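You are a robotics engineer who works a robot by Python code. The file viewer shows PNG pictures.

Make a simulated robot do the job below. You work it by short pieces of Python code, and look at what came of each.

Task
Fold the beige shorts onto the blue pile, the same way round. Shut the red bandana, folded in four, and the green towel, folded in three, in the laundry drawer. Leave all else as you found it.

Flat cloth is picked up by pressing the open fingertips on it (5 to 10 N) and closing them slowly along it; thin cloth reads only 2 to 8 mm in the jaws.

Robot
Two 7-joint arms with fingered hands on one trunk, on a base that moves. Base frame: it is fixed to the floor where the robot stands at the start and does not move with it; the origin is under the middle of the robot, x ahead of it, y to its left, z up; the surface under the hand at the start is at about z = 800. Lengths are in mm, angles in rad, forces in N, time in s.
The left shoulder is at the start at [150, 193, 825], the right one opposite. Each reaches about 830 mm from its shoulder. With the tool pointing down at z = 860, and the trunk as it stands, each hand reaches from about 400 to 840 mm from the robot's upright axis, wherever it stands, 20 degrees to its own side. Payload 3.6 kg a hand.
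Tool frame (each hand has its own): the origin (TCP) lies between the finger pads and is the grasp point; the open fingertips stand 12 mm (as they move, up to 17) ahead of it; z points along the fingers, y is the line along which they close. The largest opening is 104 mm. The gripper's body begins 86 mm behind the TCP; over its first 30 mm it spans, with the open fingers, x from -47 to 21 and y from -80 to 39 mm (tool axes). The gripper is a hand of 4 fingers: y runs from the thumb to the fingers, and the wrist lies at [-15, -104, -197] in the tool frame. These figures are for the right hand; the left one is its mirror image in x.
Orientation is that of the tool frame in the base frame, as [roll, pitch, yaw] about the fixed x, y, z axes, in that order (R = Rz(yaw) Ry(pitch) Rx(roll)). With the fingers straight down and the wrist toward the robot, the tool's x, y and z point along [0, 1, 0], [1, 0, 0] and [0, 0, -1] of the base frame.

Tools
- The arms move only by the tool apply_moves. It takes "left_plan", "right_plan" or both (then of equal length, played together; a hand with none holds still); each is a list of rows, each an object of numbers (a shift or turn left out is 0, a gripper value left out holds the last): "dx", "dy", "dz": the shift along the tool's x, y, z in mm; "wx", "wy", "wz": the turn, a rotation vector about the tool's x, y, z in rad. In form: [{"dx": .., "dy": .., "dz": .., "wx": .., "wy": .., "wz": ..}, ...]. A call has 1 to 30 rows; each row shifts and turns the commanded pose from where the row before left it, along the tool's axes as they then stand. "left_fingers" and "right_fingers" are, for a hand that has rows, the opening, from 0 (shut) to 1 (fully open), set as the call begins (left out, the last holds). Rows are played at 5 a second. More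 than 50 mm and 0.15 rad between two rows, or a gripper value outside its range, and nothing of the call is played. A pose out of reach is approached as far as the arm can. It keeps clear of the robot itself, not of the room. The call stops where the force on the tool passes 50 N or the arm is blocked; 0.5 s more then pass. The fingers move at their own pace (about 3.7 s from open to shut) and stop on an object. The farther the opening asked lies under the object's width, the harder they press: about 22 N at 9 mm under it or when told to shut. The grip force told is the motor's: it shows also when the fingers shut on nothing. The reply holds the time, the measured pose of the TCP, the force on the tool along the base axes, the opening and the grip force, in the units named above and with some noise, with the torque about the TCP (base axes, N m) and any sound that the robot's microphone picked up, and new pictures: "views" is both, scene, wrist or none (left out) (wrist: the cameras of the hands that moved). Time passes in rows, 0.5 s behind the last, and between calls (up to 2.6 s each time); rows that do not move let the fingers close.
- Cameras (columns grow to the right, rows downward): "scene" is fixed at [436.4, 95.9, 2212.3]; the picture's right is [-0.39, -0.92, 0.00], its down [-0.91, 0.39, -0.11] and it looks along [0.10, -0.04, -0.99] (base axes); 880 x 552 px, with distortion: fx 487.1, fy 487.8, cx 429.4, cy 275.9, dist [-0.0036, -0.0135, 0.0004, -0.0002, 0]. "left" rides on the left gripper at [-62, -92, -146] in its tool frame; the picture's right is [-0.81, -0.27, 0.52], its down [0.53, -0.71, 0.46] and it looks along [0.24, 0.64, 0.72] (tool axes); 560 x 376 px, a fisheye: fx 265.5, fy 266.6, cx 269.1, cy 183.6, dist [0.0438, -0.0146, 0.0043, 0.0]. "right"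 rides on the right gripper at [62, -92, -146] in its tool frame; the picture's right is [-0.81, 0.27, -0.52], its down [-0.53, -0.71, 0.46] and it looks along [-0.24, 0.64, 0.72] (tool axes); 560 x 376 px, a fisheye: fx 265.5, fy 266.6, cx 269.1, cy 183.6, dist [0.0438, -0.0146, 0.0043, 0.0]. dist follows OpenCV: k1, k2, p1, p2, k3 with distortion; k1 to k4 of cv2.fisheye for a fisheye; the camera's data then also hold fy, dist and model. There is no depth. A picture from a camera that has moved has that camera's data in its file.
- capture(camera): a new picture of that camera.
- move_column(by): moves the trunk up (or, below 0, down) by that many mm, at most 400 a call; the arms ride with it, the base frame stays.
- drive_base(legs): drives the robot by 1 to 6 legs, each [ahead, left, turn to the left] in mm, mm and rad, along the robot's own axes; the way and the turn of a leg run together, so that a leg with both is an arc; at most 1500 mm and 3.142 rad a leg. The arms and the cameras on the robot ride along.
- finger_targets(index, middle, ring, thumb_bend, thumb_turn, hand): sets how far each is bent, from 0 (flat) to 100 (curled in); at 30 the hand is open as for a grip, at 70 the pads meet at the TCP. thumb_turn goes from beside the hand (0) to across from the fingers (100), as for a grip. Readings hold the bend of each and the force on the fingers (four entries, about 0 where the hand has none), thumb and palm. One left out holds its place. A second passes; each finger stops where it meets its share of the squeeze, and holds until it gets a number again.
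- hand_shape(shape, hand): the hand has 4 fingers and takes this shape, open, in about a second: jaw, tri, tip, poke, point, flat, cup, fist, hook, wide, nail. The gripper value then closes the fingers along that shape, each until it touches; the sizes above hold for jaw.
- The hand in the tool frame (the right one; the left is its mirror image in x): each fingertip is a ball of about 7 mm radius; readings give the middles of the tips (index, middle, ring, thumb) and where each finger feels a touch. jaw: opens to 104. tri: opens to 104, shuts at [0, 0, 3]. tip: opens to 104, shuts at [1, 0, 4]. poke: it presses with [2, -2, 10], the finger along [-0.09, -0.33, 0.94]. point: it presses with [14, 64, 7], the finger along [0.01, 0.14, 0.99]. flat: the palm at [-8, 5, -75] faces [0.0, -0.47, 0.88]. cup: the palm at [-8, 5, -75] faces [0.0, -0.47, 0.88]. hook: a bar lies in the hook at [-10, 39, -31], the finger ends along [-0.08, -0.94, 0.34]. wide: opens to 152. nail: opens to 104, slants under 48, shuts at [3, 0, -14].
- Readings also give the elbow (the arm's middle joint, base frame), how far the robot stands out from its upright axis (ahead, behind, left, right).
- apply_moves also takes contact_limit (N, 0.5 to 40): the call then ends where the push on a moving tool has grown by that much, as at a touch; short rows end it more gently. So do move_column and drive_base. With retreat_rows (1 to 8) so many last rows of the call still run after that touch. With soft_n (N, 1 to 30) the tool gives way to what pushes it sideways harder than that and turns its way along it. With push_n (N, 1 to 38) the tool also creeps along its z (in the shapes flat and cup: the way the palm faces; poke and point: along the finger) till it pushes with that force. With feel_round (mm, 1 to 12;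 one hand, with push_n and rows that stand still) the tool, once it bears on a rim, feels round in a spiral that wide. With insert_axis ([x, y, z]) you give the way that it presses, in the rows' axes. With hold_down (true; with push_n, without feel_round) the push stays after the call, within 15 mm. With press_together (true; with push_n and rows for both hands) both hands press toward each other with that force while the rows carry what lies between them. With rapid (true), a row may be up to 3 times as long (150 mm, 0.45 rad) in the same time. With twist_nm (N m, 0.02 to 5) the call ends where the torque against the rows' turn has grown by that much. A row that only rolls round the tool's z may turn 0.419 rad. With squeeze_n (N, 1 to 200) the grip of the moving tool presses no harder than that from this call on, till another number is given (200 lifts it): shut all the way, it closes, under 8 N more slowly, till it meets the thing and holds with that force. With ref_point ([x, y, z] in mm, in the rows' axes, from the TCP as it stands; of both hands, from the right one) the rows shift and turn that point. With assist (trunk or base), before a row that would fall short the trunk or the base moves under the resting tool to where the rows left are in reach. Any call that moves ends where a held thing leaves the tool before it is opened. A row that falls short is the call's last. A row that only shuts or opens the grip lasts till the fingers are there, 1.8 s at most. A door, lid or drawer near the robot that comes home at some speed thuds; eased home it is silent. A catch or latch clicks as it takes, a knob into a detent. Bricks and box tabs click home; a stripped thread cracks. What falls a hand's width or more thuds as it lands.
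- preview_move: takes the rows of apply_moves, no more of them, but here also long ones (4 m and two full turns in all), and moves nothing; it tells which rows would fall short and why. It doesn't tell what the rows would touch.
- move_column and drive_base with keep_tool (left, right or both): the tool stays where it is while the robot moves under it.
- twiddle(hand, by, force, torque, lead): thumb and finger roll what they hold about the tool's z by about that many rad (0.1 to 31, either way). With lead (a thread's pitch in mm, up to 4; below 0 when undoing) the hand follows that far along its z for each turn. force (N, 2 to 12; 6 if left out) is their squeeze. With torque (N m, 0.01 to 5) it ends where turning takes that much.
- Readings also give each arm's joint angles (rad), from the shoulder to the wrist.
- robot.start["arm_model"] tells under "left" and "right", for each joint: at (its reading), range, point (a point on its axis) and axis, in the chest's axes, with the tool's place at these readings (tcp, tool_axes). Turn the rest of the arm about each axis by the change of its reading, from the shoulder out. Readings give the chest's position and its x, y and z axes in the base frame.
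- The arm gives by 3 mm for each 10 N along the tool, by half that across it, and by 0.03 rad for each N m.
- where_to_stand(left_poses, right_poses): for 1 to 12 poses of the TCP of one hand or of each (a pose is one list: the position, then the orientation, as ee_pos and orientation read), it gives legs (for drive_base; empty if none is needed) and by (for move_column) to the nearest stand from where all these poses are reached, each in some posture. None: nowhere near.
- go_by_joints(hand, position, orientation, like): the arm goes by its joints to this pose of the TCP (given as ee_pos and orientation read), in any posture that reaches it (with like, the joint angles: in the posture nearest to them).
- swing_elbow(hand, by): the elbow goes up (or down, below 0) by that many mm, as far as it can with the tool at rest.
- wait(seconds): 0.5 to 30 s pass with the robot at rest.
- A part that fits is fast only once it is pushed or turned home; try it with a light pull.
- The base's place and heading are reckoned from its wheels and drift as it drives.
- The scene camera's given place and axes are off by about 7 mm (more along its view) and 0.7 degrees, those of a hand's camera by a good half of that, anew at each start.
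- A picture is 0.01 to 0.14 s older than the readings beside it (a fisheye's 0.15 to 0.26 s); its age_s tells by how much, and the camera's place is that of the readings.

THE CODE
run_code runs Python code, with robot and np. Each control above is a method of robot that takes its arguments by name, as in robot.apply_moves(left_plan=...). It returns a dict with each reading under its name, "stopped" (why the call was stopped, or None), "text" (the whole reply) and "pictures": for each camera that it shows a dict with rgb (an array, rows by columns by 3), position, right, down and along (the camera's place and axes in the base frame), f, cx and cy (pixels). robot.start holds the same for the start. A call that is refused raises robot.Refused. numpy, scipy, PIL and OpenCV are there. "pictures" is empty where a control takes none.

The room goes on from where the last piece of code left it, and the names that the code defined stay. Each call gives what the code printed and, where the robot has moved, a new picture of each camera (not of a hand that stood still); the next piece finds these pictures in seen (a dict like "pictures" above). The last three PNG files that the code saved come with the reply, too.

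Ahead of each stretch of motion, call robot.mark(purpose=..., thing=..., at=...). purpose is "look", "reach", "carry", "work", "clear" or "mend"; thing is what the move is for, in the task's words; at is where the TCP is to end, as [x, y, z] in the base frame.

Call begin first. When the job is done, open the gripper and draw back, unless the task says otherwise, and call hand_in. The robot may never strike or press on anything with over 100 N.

Request:
begin()

```text
The code runs in /workdir/runs/start0.
time: 0.0
left_ee_pos: [491.2, 87.8, 917.0]
left_orientation: [3.142, 0.0, 1.569]
left_ft_force: [0.0, 0.0, 0.0]
left_ft_torque: [0.0, 0.0, 0.0]
left_grip_width: 103.6
left_grasp_force: 0.2
left_shape: jaw
left_bend: [30.0, 30.0, 30.0, 30.0, 97.0]
left_finger forces: [0.0, 0.0, 0.1, 0.1, 0.1, 0.0]
left_fingertips: [[-5.6, 57.8, 2.1], [11.1, 58.8, 4.4], [27.5, 60.1, 0.2], [-0.4, -59.5, 1.9]]
left_joint angles: [2.852, 0.6, -1.054, 1.955, 1.587, -2.009, 1.318]
left_elbow: [386.0, 348.0, 960.0]
right_ee_pos: [465.9, -271.1, 951.7]
right_orientation: [3.142, 0.0, 1.572]
right_ft_force: [0.0, 0.0, 0.0]
right_ft_torque: [0.0, 0.0, 0.0]
right_grip_width: 103.6
right_grasp_force: 0.1
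right_shape: jaw
right_bend: [30.0, 30.0, 30.0, 30.0, 97.0]
right_finger forces: [0.0, 0.0, 0.1, 0.1, 0.1, 0.1]
right_fingertips: [[6.2, 58.4, 2.8], [-10.5, 58.1, 4.2], [-28.4, 58.4, -0.1], [0.7, -59.1, 1.9]]
right_joint angles: [0.967, 2.215, 0.592, 1.895, 2.107, -1.401, 0.62]
right_elbow: [143.0, -432.0, 1027.0]
trunk travel left (down, up): [-66.0, 470.0]
robot x, y, heading: [-0.0, 0.8, -0.003]
stands out: [570.0, 300.0, 420.0, 510.0]
chest position: [136.4, -0.0, 839.4]
chest axes: [[0.6866, 0.0, -0.7271], [0.0, 1.0, 0.0], [0.7271, 0.0, 0.6866]]
at 0 s; pictures: scene, right, left
```

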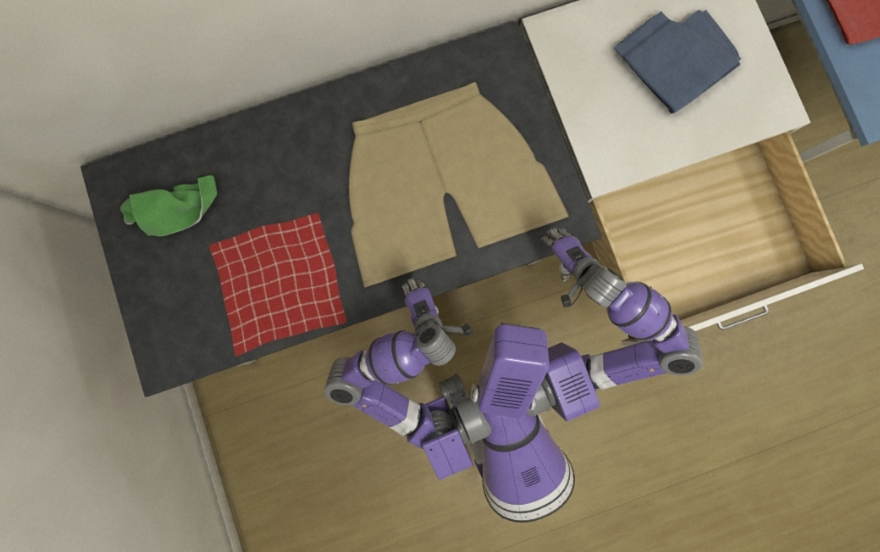

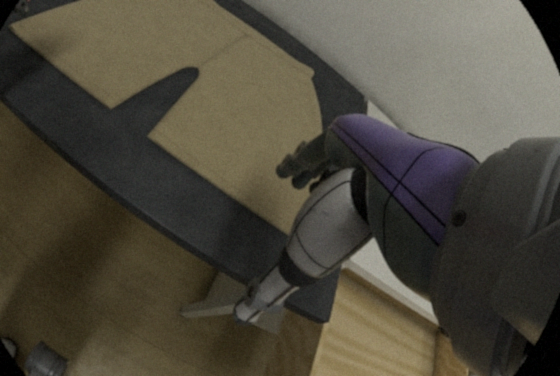

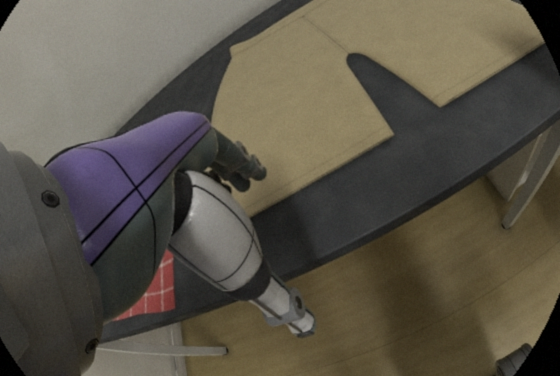

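```python
import cv2, json
from PIL import Image
print(robot.start.keys())
for k,v in robot.start['pictures'].items():
    print(k,{a:(b if a!='rgb' else b.shape) for a,b in v.items()})
print(robot.start['arm_model'])
S=robot.start['pictures']['scene']
def crop(p,x0,y0,x1,y1,s,name):
    im=Image.fromarray(p['rgb'][y0:y1,x0:x1]).resize(((x1-x0)*s,(y1-y0)*s),Image.BICUBIC); im.save(name)
crop(S,580,0,780,140,6,'a.png')
crop(S,90,140,370,380,4,'b.png')
crop(S,320,50,620,310,4,'c.png')
```

```text
dict_keys(['stopped', 'text', 'time', 'left_ee_pos', 'left_orientation', 'left_ft_force', 'left_ft_torque', 'left_grip_width', 'left_grasp_force', 'left_shape', 'left_bend', 'left_finger forces', 'left_fingertips', 'left_joint angles', 'left_elbow', 'right_ee_pos', 'right_orientation', 'right_ft_force', 'right_ft_torque', 'right_grip_width', 'right_grasp_force', 'right_shape', 'right_bend', 'right_finger forces', 'right_fingertips', 'right_joint angles', 'right_elbow', 'trunk travel left (down, up)', 'robot x, y, heading', 'stands out', 'chest position', 'chest axes', 'pictures', 'arm_model'])
scene {'position': array([ 436.4,   95.9, 2212.3]), 'right': array([-0.3899, -0.9209,  0.    ]), 'down': array([-0.9149,  0.3873, -0.1133]), 'along': array([ 0.1043, -0.0442, -0.9936]), 'f': 487.1, 'cx': 429.4, 'cy': 275.9, 'fy': 487.8, 'dist': array([-0.0036, -0.0135,  0.0004, -0.0002,  0.    ]), 'model': 'radial', 'age_s': 0.085, 'rgb': (552, 880, 3)}
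right {'position': array([ 373.1, -208.7, 1097.8]), 'right': array([ 0.2768, -0.8104,  0.5163]), 'down': array([-0.7129, -0.5335, -0.4552]), 'along': array([ 0.6443, -0.242 , -0.7254]), 'f': 265.5, 'cx': 269.1, 'cy': 183.6, 'fy': 266.6, 'dist': array([ 0.0438, -0.0146,  0.0043,  0.    ]), 'model': 'fisheye', 'age_s': 0.178, 'rgb': (376, 560, 3)}
left {'position': array([ 399.1,   25.9, 1064. ]), 'right': array([-0.2763, -0.8102, -0.5169]), 'down': array([-0.7134,  0.5333, -0.4546]), 'along': array([ 0.644 ,  0.2432, -0.7253]), 'f': 265.5, 'cx': 269.1, 'cy': 183.6, 'fy': 266.6, 'dist': array([ 0.0438, -0.0146,  0.0043,  0.    ]), 'model': 'fisheye', 'age_s': 0.192, 'rgb': (376, 560, 3)}
{'left': {'at': [2.85222, 0.60057, -1.054, 1.95425, 1.58616, -2.0087, 1.3179], 'range': [[-1.15192, 2.96706], [-0.40143, 2.56563], [-2.56563, 2.56563], [0.03491, 2.51327], [-2.86234, 2.86234], [-2.00713, 2.00713], [-3.00197, 3.00197]], 'point': [[20.0, 124.6, 0.0], [20.0, 192.6, 0.0], [42.0, 245.5, 74.0], [83.8, 348.0, 264.5], [49.9, 274.7, 317.6], [-27.9, 103.0, 370.8], [26.8, 102.9, 364.7]], 'axis': [[0.0, -1.0, 0.0], [-0.9584, 0.0, 0.2854], [-0.2355, -0.5651, -0.7907], [0.913, -0.4076, 0.0194], [0.3972, 0.8767, -0.2715], [-0.1077, -0.2493, -0.9624], [-0.9938, 0.001, 0.111]], 'slides': [False, False, False, False, False, False, False], 'tcp': [187.2, 87.8, 311.3], 'tool_axes': [[0.0011, 1.0, 0.0008], [0.6867, -0.0013, 0.7269], [0.7269, -0.0003, -0.6867]]}, 'right': {'at': [0.96761, 2.21517, 0.59219, 1.8949, 2.10626, -1.40167, 0.61907], 'range': [[-1.15192, 2.96706], [-0.40143, 2.56563], [-2.56563, 2.56563], [0.03491, 2.51327], [-2.86234, 2.86234], [-2.00713, 2.00713], [-3.00197, 3.00197]], 'point': [[20.0, -124.6, 0.0], [20.0, -192.6, 0.0], [-26.3, -267.4, 31.9], [-131.3, -432.3, 133.6],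 [-120.5, -398.5, 223.6], [-70.5, -286.4, 376.2], [-15.8, -286.3, 370.1]], 'axis': [[0.0, -1.0, 0.0], [-0.5673, 0.0, -0.8235], [-0.4947, -0.7995, 0.3408], [-0.8629, 0.4985, -0.0833], [0.2555, 0.5724, 0.7791], [0.0652, -0.8143, 0.5768], [0.9939, 0.0012, -0.1107]], 'slides': [False, False, False, False, False, False, False], 'tcp': [144.6, -271.1, 316.7], 'tool_axes': [[-0.0013, 1.0, -0.0002], [0.6865, 0.001, 0.7271], [0.7271, 0.0008, -0.6865]]}}
at 0 s; pictures: a.png, b.png, c.png
```

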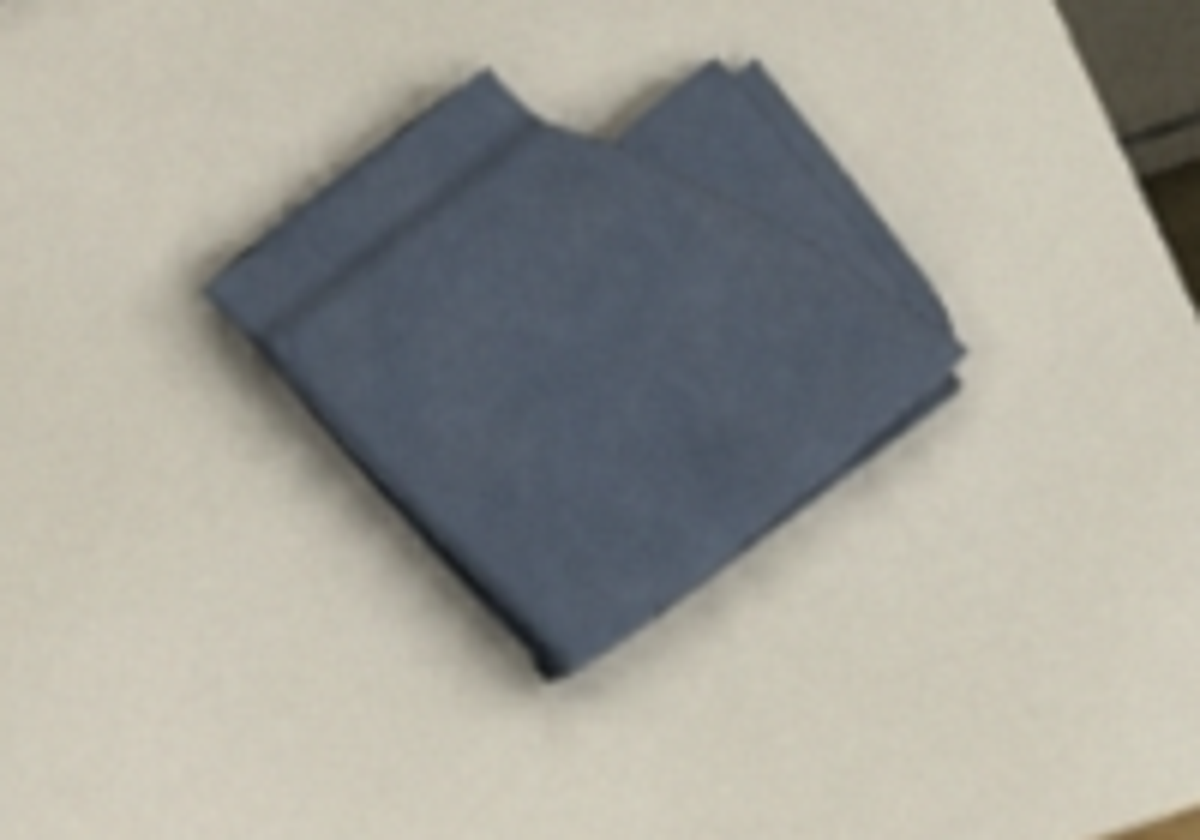

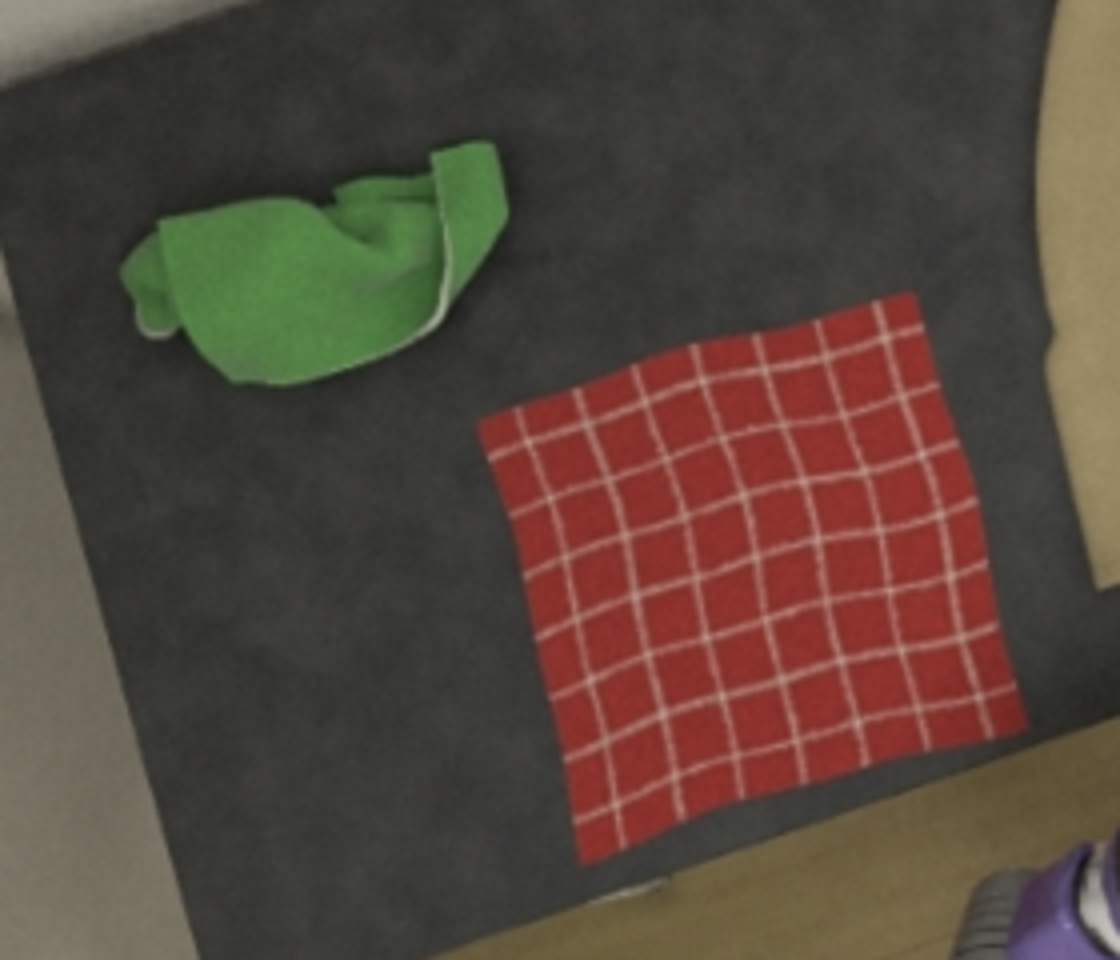

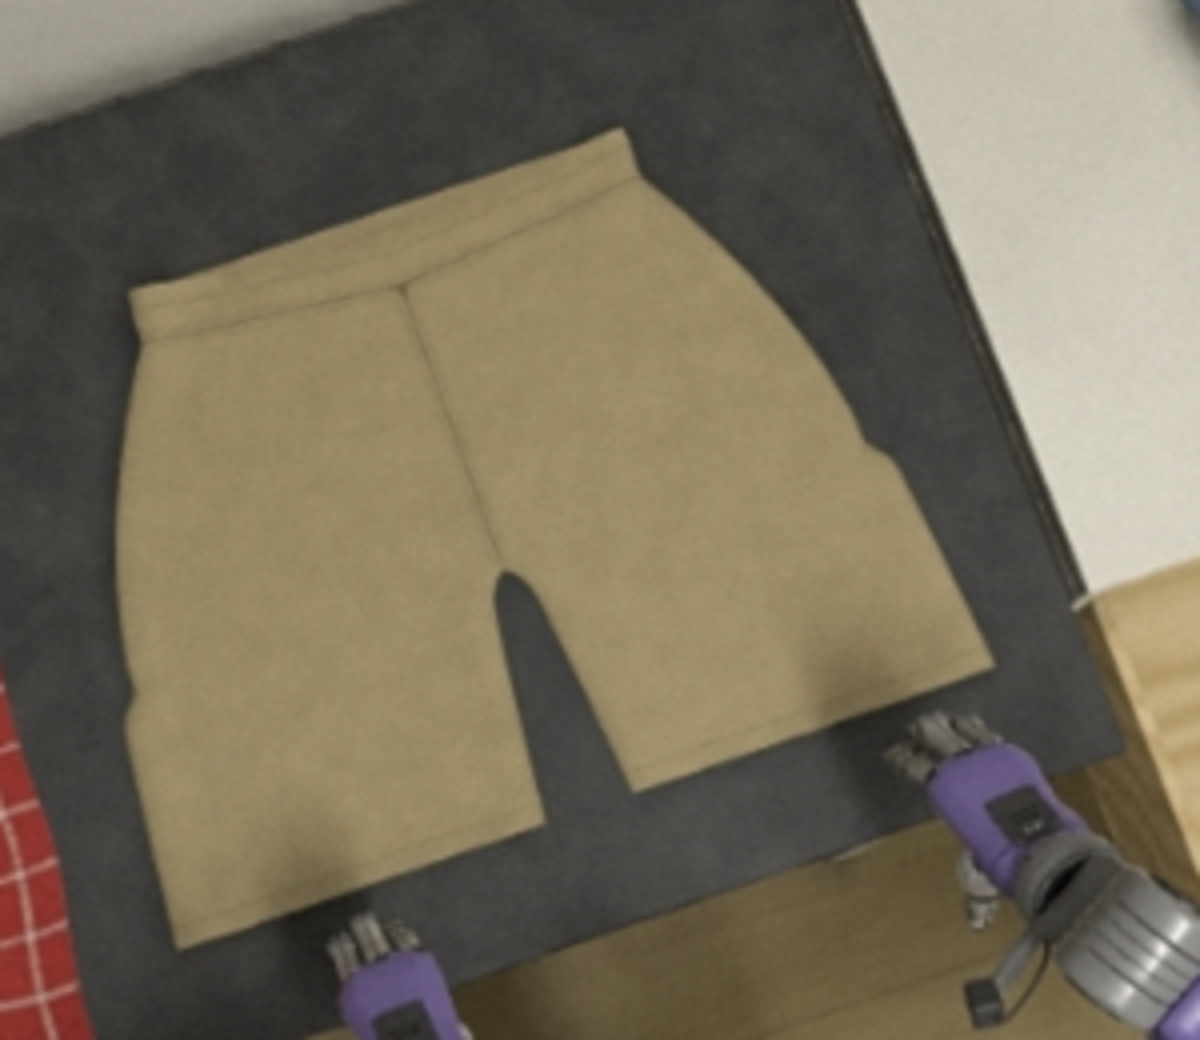

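```python
from scipy.spatial.transform import Rotation as Rot
from PIL import ImageDraw
def K_(p): return np.array([[p['f'],0,p['cx']],[0,p.get('fy',p['f']),p['cy']],[0,0,1.]])
def Rc(p): return np.array([p['right'],p['down'],p['along']])
def proj(p,P):
    P=np.atleast_2d(np.array(P,float)); Q=(P-p['position'])@Rc(p).T
    if p['model']=='fisheye':
        r=np.hypot(Q[:,0],Q[:,1]); th=np.arctan2(r,Q[:,2]); k=p['dist']
        td=th*(1+k[0]*th**2+k[1]*th**4+k[2]*th**6+k[3]*th**8)
        s=td/np.maximum(r,1e-9); x=Q[:,0]*s; y=Q[:,1]*s
        x[th>1.45]=99
    else:
        x=Q[:,0]/Q[:,2]; y=Q[:,1]/Q[:,2]; k1,k2,p1,p2,k3=p['dist']; r2=x*x+y*y
        c=1+k1*r2+k2*r2**2+k3*r2**3
        x,y=x*c+2*p1*x*y+p2*(r2+2*x*x), y*c+p1*(r2+2*y*y)+2*p2*x*y
    return np.c_[p['f']*x+p['cx'],p['fy']*y+p['cy']]
def ray(p,uv):
    uv=np.array(uv,float).reshape(-1,1,2)
    if p['model']=='fisheye': n=cv2.fisheye.undistortPoints(uv,K_(p),np.array(p['dist'],float))
    else: n=cv2.undistortPoints(uv,K_(p),np.array(p['dist'],float))
    n=n.reshape(-1,2); d=np.c_[n,np.ones(len(n))]@Rc(p)
    return d/np.linalg.norm(d,axis=1)[:,None]
def unproj(p,uv,z=800):
    d=ray(p,uv); t=(z-p['position'][2])/d[:,2]
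    return p['position']+d*t[:,None]
def tri(obs):
    A=np.zeros((3,3));b=np.zeros(3)
    for p,uv in obs:
        d=ray(p,uv)[0]; M=np.eye(3)-np.outer(d,d); A+=M; b+=M@p['position']
    X=np.linalg.solve(A,b)
    return X,[np.round(proj(p,X)[0]-uv,1) for p,uv in obs]
def ortho(p,x0,x1,y0,y1,z=800,s=1.5,name='o.png',grid=100,pts=()):
    # picture: up=+x, left=+y
    W=int((y1-y0)*s);H=int((x1-x0)*s)
    yy,xx=np.meshgrid(y1-(np.arange(W)+.5)/s,x1-(np.arange(H)+.5)/s)
    uv=proj(p,np.c_[xx.ravel(),yy.ravel(),np.full(W*H,z)]).reshape(H,W,2).astype(np.float32)
    im=cv2.remap(p['rgb'],uv[...,0],uv[...,1],cv2.INTER_CUBIC)
    if name:
        I=Image.fromarray(im); D=ImageDraw.Draw(I,'RGBA')
        if grid:
            for x in range(int(np.ceil(x0/grid)*grid),int(x1)+1,grid):
                D.line([(0,(x1-x)*s),(W,(x1-x)*s)],fill=(0,255,255,70)); D.text((2,(x1-x)*s),str(x),fill=(255,255,0,255))
            for y in range(int(np.ceil(y0/grid)*grid),int(y1)+1,grid):
                D.line([((y1-y)*s,0),((y1-y)*s,H)],fill=(0,255,255,70)); D.text(((y1-y)*s+2,2),str(y),fill=(255,255,0,255))
        for q in pts:
            u,v=(y1-q[1])*s,(x1-q[0])*s; D.ellipse([u-3,v-3,u+3,v+3],outline=(255,0,255,255))
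        I.save(name)
    return im
ortho(S,-300,1350,-1400,1200,800,0.6,'a.png')
ortho(S,350,1250,-500,1100,800,1.0,'b.png')
for n,uv in dict(tNL=(146,396),tFL=(82,166),tFR=(520,19),tNR=(600,238),wL=(352.5,122),wR=(475.5,82),hLo=(364.3,287.2),hLi=(456,256),hRi=(478.5,248),hRo=(568.5,216.5),crotch=(446.5,192.5),wm=(420.5,121.5),
  bFL=(209.5,245),bFR=(318.5,213),bNR=(347,321.5),bNL=(235.5,356.5)).items(): print(n,unproj(S,uv).round())
```

```text
tNL [[583. 910. 800.]]
tFL [[1300.  867.  800.]]
tFR [[1215. -540.  800.]]
tNR [[ 492. -474.  800.]]
wL [[1107.   65.  800.]]
wR [[1079. -329.  800.]]
hLo [[628. 220. 800.]]
hLi [[608. -62. 800.]]
hRi [[ 604. -132.  800.]]
hRo [[ 587. -415.  800.]]
crotch [[ 795. -111.  800.]]
wm [[1028. -125.  800.]]
bFL [[921. 593. 800.]]
bFR [[885. 263. 800.]]
bNR [[556. 304. 800.]]
bNL [[588. 635. 800.]]
at 0 s; pictures: a.png, b.png
```

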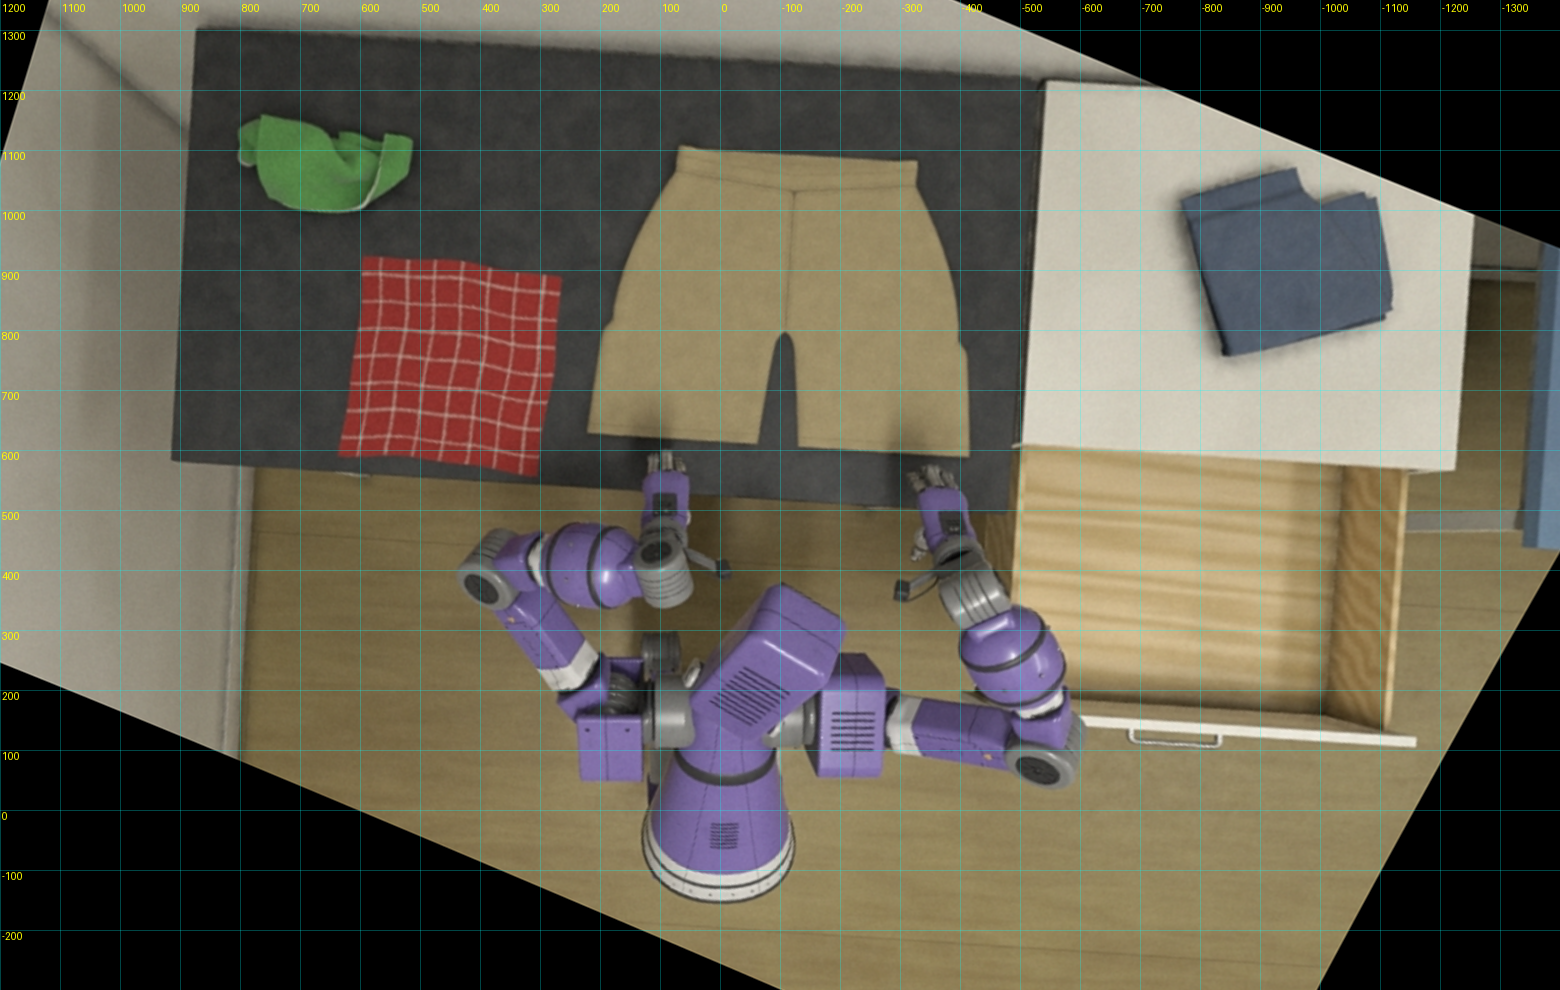

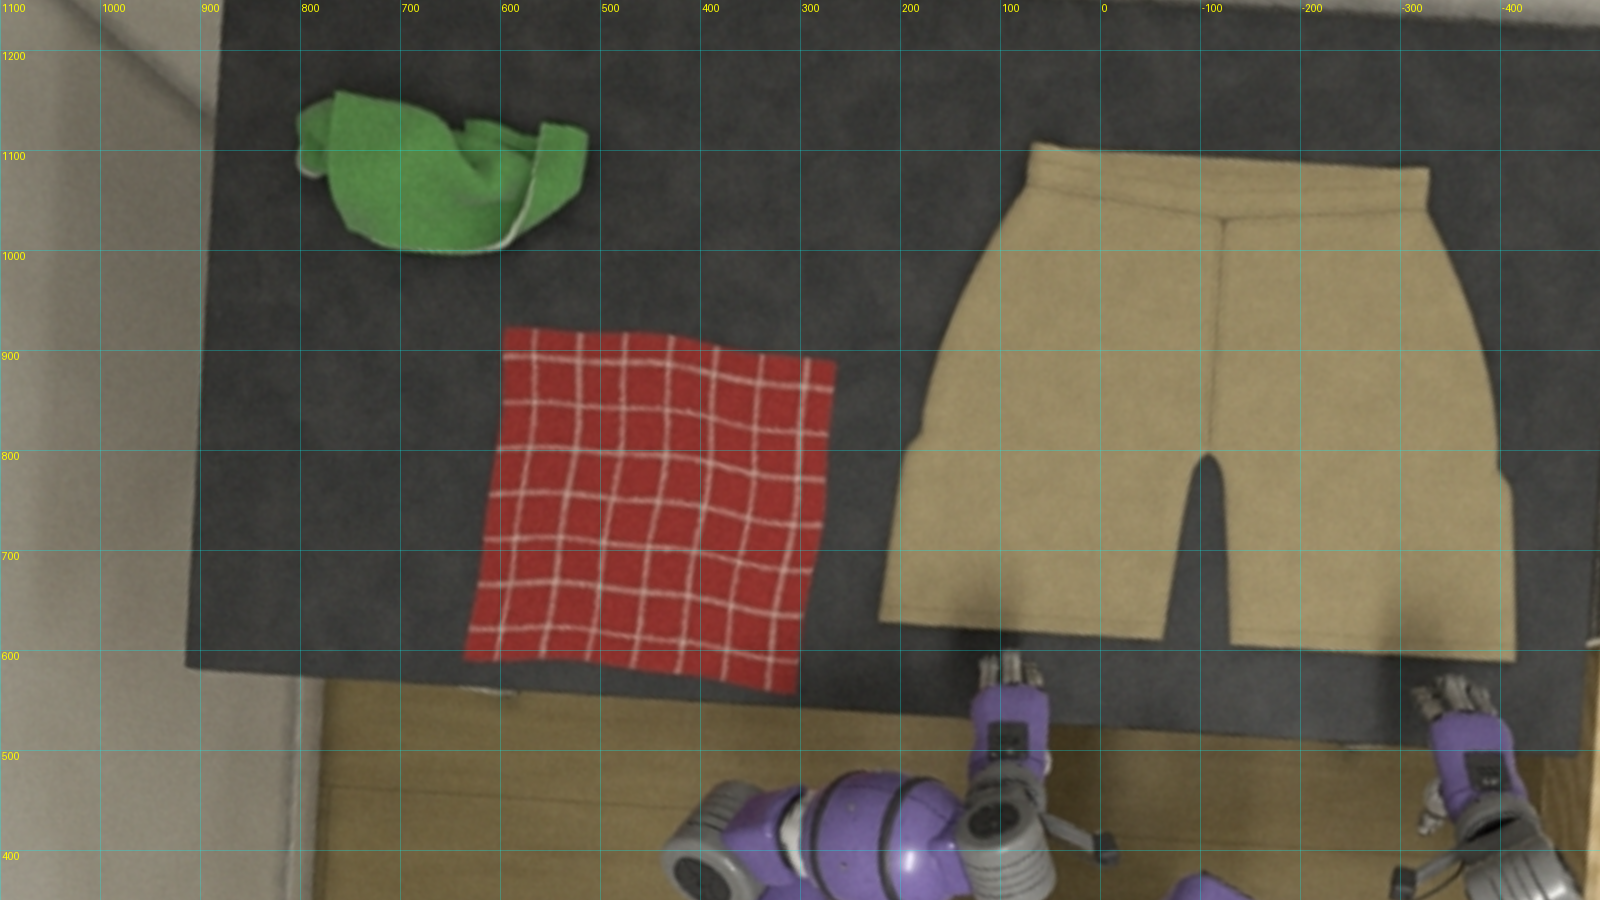

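```python
R0=robot.start['pictures']['right'];L0=robot.start['pictures']['left']
def enh(p,x0,y0,x1,y1,s,name,g=0.7):
    a=p['rgb'][y0:y1,x0:x1].astype(float)/255
    a=(a**g*255).astype(np.uint8)
    I=Image.fromarray(a).resize(((x1-x0)*s,(y1-y0)*s),Image.BICUBIC); D=ImageDraw.Draw(I,'RGBA')
    st=20 if s>=4 else 50
    for x in range((x0//st+1)*st,x1,st): D.line([((x-x0+.5)*s,0),((x-x0+.5)*s,8)],fill=(255,255,0,255)); D.text(((x-x0+.5)*s+2,8),str(x),fill=(255,255,0,255))
    for y in range((y0//st+1)*st,y1,st): D.line([(0,(y-y0+.5)*s),(8,(y-y0+.5)*s)],fill=(255,255,0,255)); D.text((10,(y-y0+.5)*s-5),str(y),fill=(255,255,0,255))
    I.save(name)
enh(R0,0,0,560,376,3,'a.png')
enh(L0,0,0,560,376,3,'b.png')
enh(S,480,0,880,552,2,'c.png',1)
print(unproj(S,[(186,385),(240,552),(195,385)],0))
```

```text
[[ 641.72942163 1189.13887504    0.        ]
 [-114.2331738  1215.32210894    0.        ]
 [ 626.05530715 1151.91019285    0.        ]]
at 0 s; pictures: a.png, b.png, c.png
```

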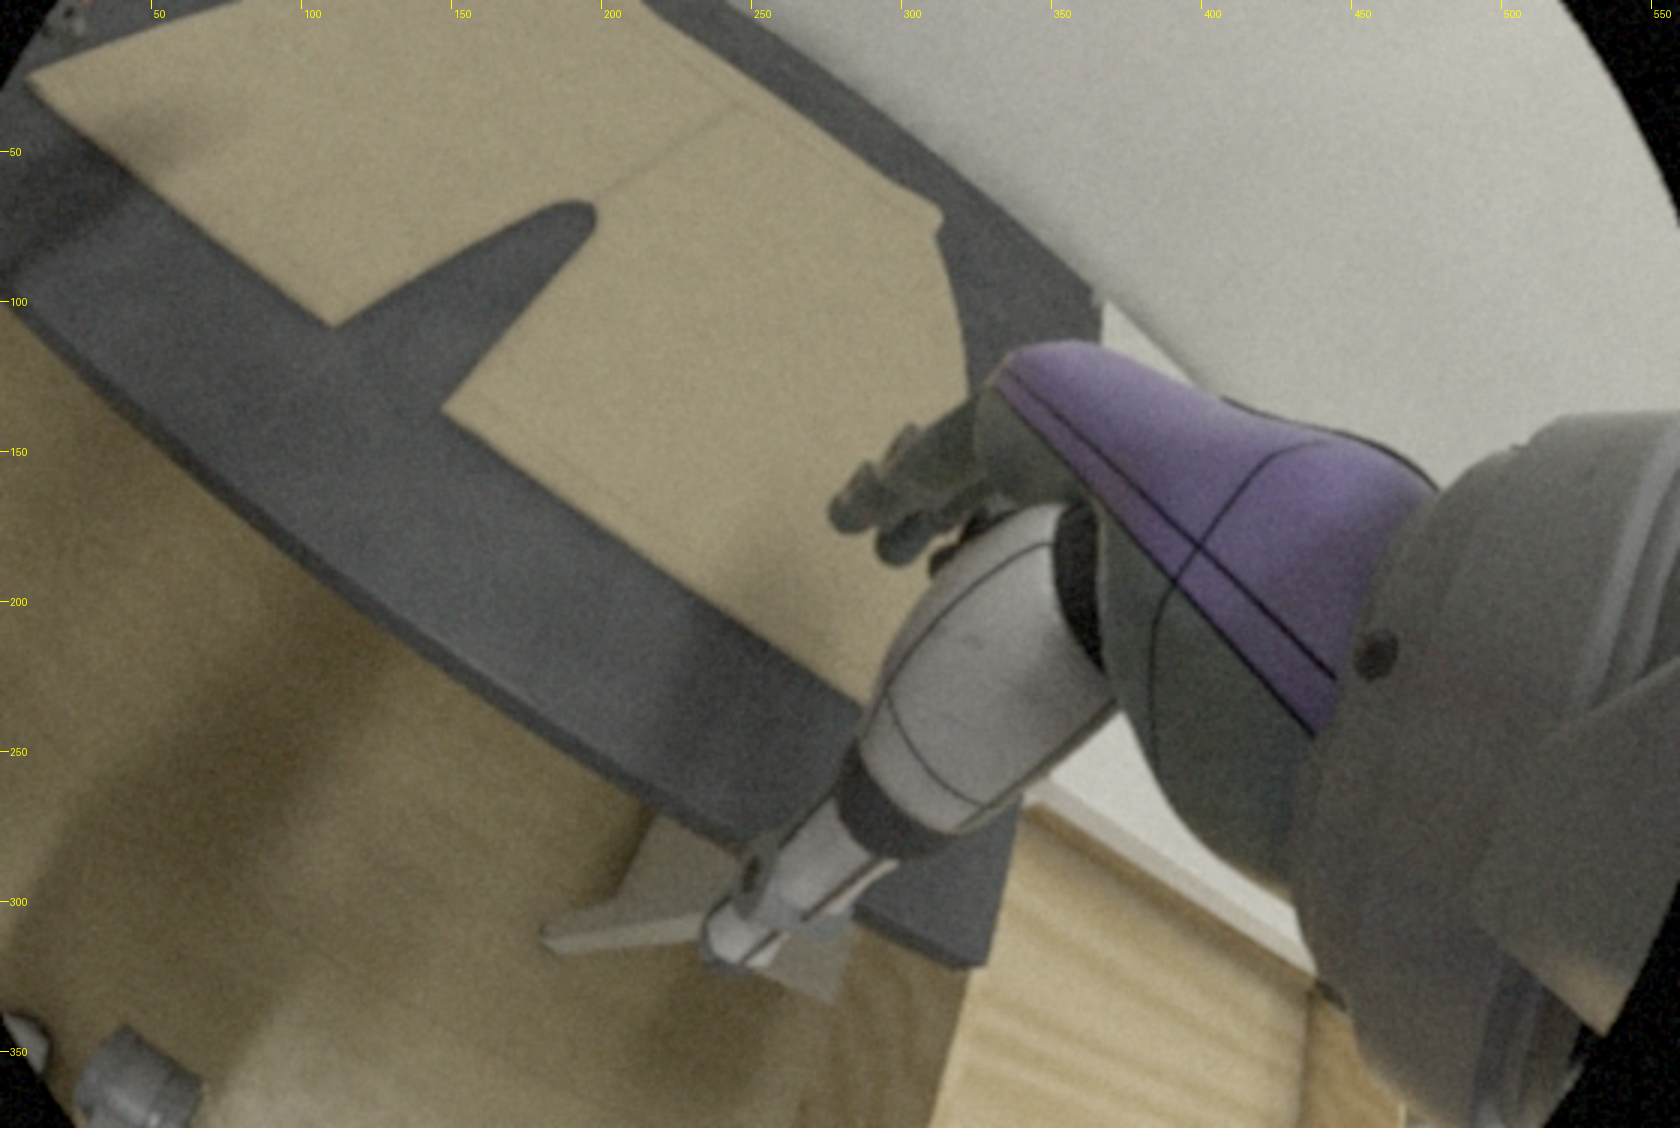

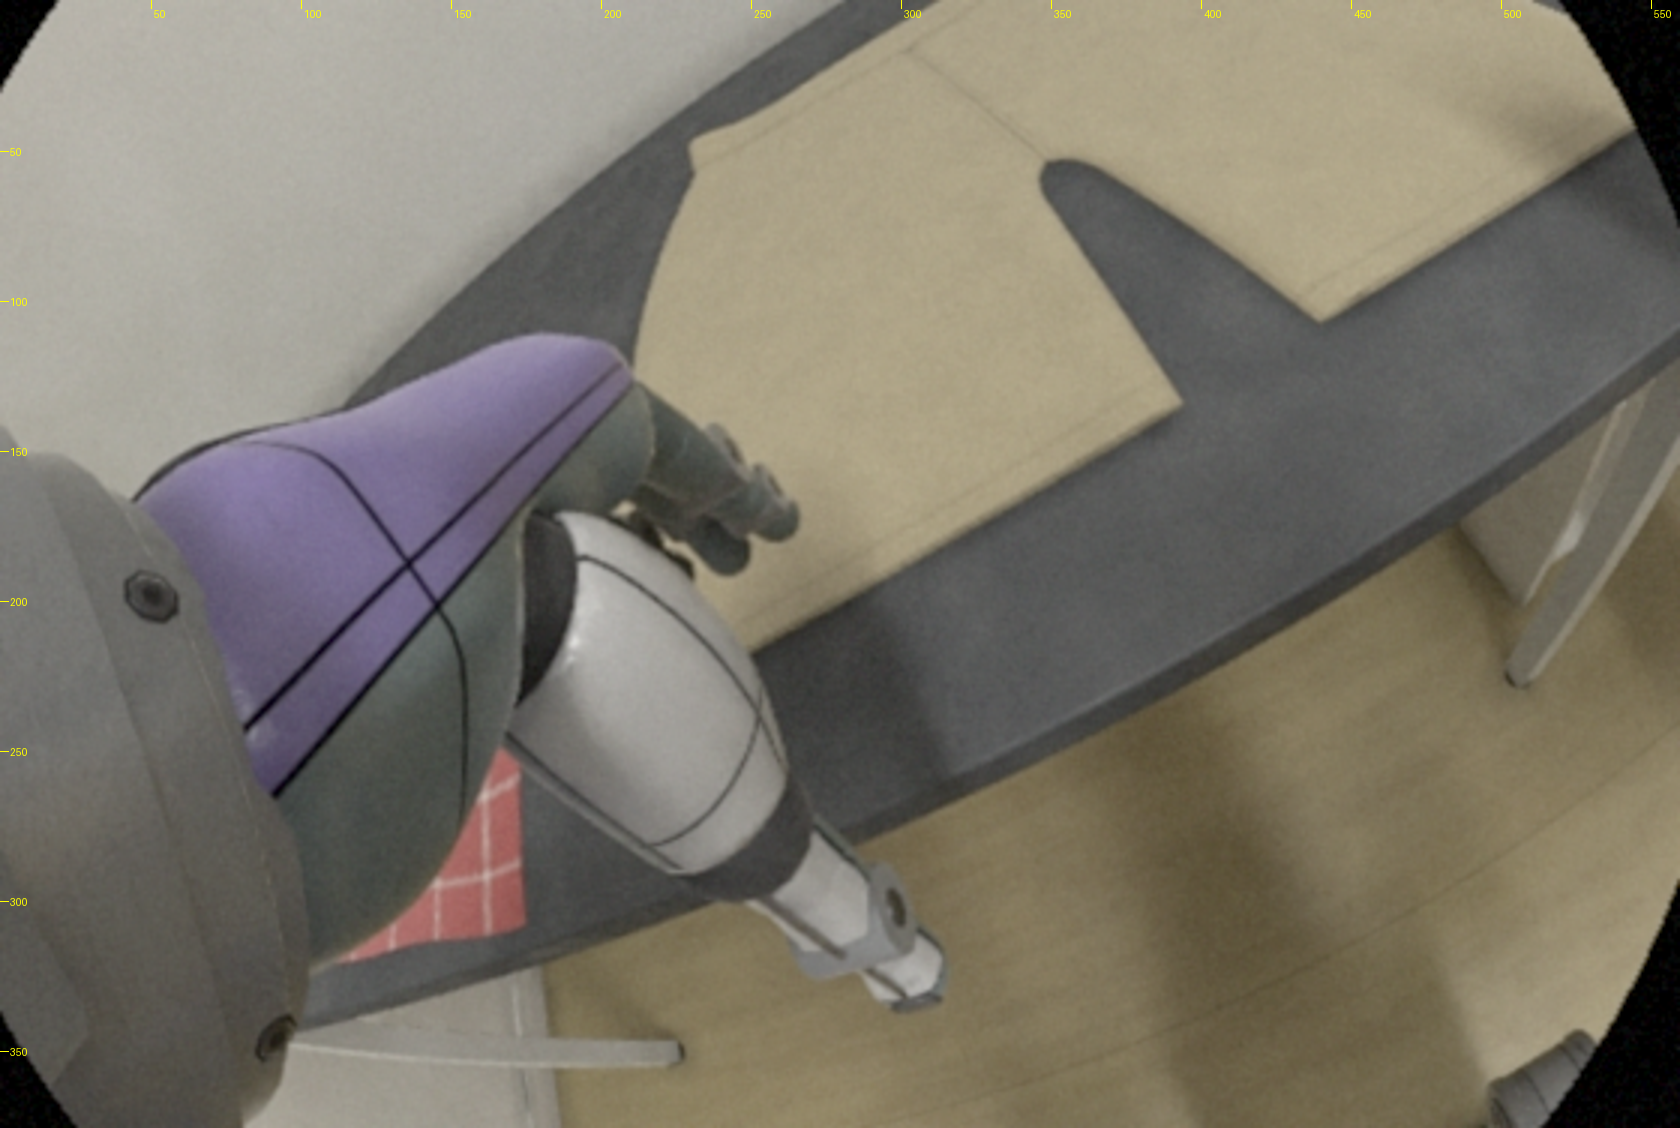

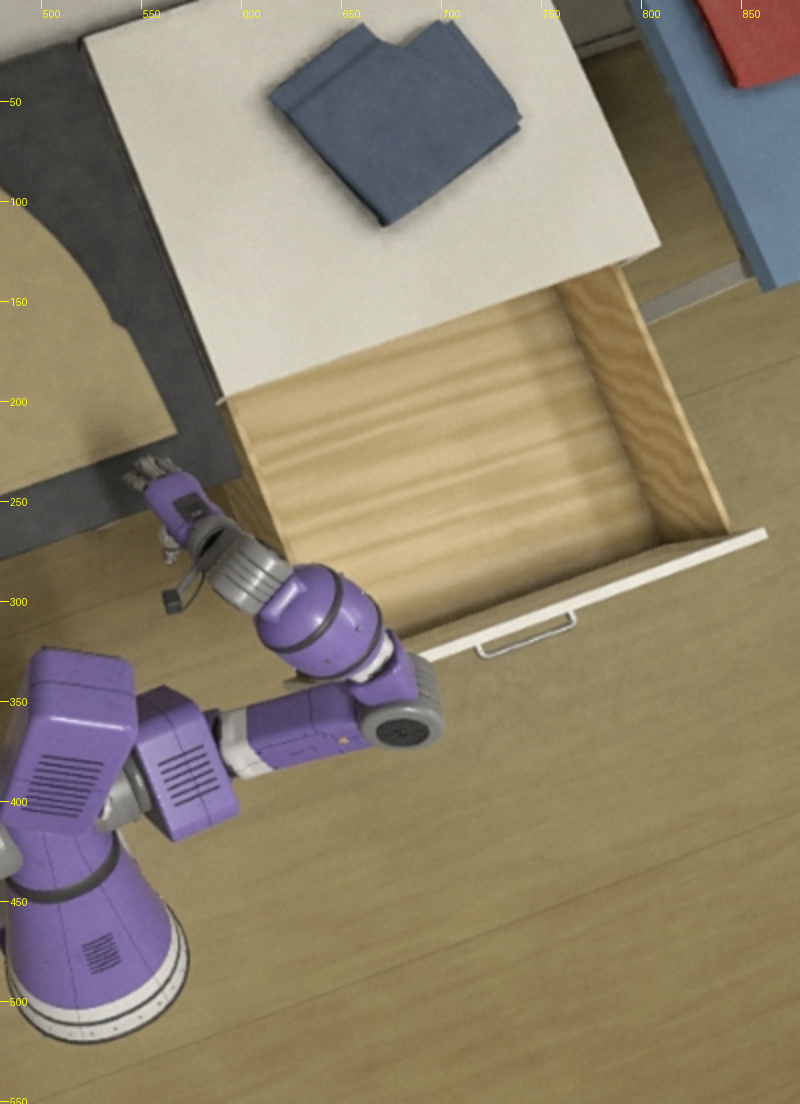

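```python
def f3(u,v): return (u/3-.5,v/3-.5)
def fs2(u,v): return (480+u/2-.5,v/2-.5)
def fc(u,v): return (320+u/4-.5,50+v/4-.5)
obs=dict(
 hLi=[(S,fc(545,825)),(R0,f3(332,326)),(L0,f3(1184,404))],
 hRi=[(S,fc(634,793)),(R0,f3(440,408)),(L0,f3(1320,322))],
 hLo=[(S,fc(177,950)),(R0,f3(24,78))],
 wR=[(S,fc(623,127)),(R0,f3(944,208))],
 wL=[(S,fc(129,290)),(L0,f3(690,140))],
 crotch=[(S,fc(506,569)),(R0,f3(590,203)),(L0,f3(1050,160))],
 dFL=[(S,fs2(83,37)),(R0,f3(1104,300))],
 tFR=[(S,fs2(78,39)),(R0,f3(1098,295))],
 tNR=[(S,fs2(240,477)),(R0,f3(987,962))],
 bNR=[(S,(90+1029/4-.5,140+728/4-.5)),(L0,f3(526,925))],
 leg=[(R0,f3(548,940)),(L0,f3(1516,680))])
for k,o in obs.items():
    X,e=tri(o); print(k,X.round(),e,[unproj(p,uv,802)[0,:2].round() for p,uv in o])
print('legs',unproj(R0,f3(548,940),0),unproj(L0,f3(1516,680),0),unproj(L0,f3(682,1052),0),unproj(L0,f3(1522,603),0))
for z in (780,800,830,860):
  print(z,unproj(R0,[f3(1052,778),f3(1290,905),f3(1040,800),f3(1312,975),f3(1020,810),f3(930,1125)],z)[:,:2].round().tolist())
  print('   ',unproj(S,[fs2(222,398),fs2(661,243),fs2(228,400),fs2(295,560)],z)[:,:2].round().tolist())
ortho(R0,300,1300,-900,300,802,1,'a.png');ortho(L0,300,1300,-500,700,802,1,'b.png')
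```

```text
hLi [601. -56. 793.] [array([-0.5,  3.6]), array([5.8, 1.5]), array([-3.8, -2.5])] [array([609., -61.]), array([591., -53.]), array([588., -55.])]
hRi [ 597. -126.  793.] [array([-0.4,  3.7]), array([6.5, 1.6]), array([-4.9, -2. ])] [array([ 605., -130.]), array([ 586., -121.]), array([ 584., -124.])]
hLo [618. 226. 803.] [array([-0.2,  3.9]), array([ 5.9, -2. ])] [array([629., 222.]), array([608., 231.])]
wR [1076. -317.  810.] [array([-2.9,  1.6]), array([3.2, 1.4])] [array([1081., -329.]), array([1088., -309.])]
wL [1099.   71.  817.] [array([-0.9,  0.6]), array([ 0.9, -0.8])] [array([1107.,   67.]), array([1142.,   77.])]
crotch [ 792. -103.  794.] [array([-1.5,  3.1]), array([6.1, 1.5]), array([-2.3,  0.2])] [array([ 797., -110.]), array([774., -96.]), array([ 777., -103.])]
dFL [1225. -544.  787.] [array([-2.1,  0.7]), array([1.6, 1. ])] [array([1216., -544.]), array([1180., -520.])]
tFR [1225. -535.  786.] [array([-2.2,  0.7]), array([1.7, 1.1])] [array([1216., -535.]), array([1179., -510.])]
tNR [ 491. -483.  780.] [array([1. , 0.6]), array([-0.8, -1.9])] [array([ 493., -472.]), array([ 480., -466.])]
bNR [543. 309. 804.] [array([-0.1,  4.7]), array([ 1.2, -9.1])] [array([556., 304.]), array([532., 317.])]
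leg [ 527. -438.  -38.] [array([-0.2,  0.4]), array([-0.2, -0.4])] [array([ 414., -269.]), array([429., -84.])]
legs [[ 523.20616264 -430.73801475    0.        ]] [[ 520.59556005 -422.01239443    0.        ]] [[605.09122232 884.44237685   0.        ]] [[ 595.16881988 -496.74425931    0.        ]]
780 [[612.0, -511.0], [624.0, -808.0], [593.0, -504.0], [574.0, -849.0], [580.0, -489.0], [400.0, -472.0]]
    [[613.0, -507.0], [571.0, -1244.0], [607.0, -514.0], [349.0, -502.0]]
800 [[597.0, -492.0], [608.0, -770.0], [579.0, -485.0], [561.0, -809.0], [567.0, -472.0], [398.0, -455.0]]
    [[611.0, -499.0], [570.0, -1226.0], [605.0, -505.0], [350.0, -494.0]]
830 [[574.0, -464.0], [585.0, -714.0], [559.0, -457.0], [542.0, -748.0], [548.0, -445.0], [395.0, -430.0]]
    [[607.0, -486.0], [567.0, -1198.0], [601.0, -493.0], [352.0, -482.0]]
860 [[552.0, -435.0], [561.0, -657.0], [538.0, -430.0], [523.0, -688.0], [528.0, -419.0], [393.0, -406.0]]
    [[604.0, -473.0], [564.0, -1170.0], [598.0, -480.0], [354.0, -469.0]]
at 0 s; pictures: a.png, b.png
```

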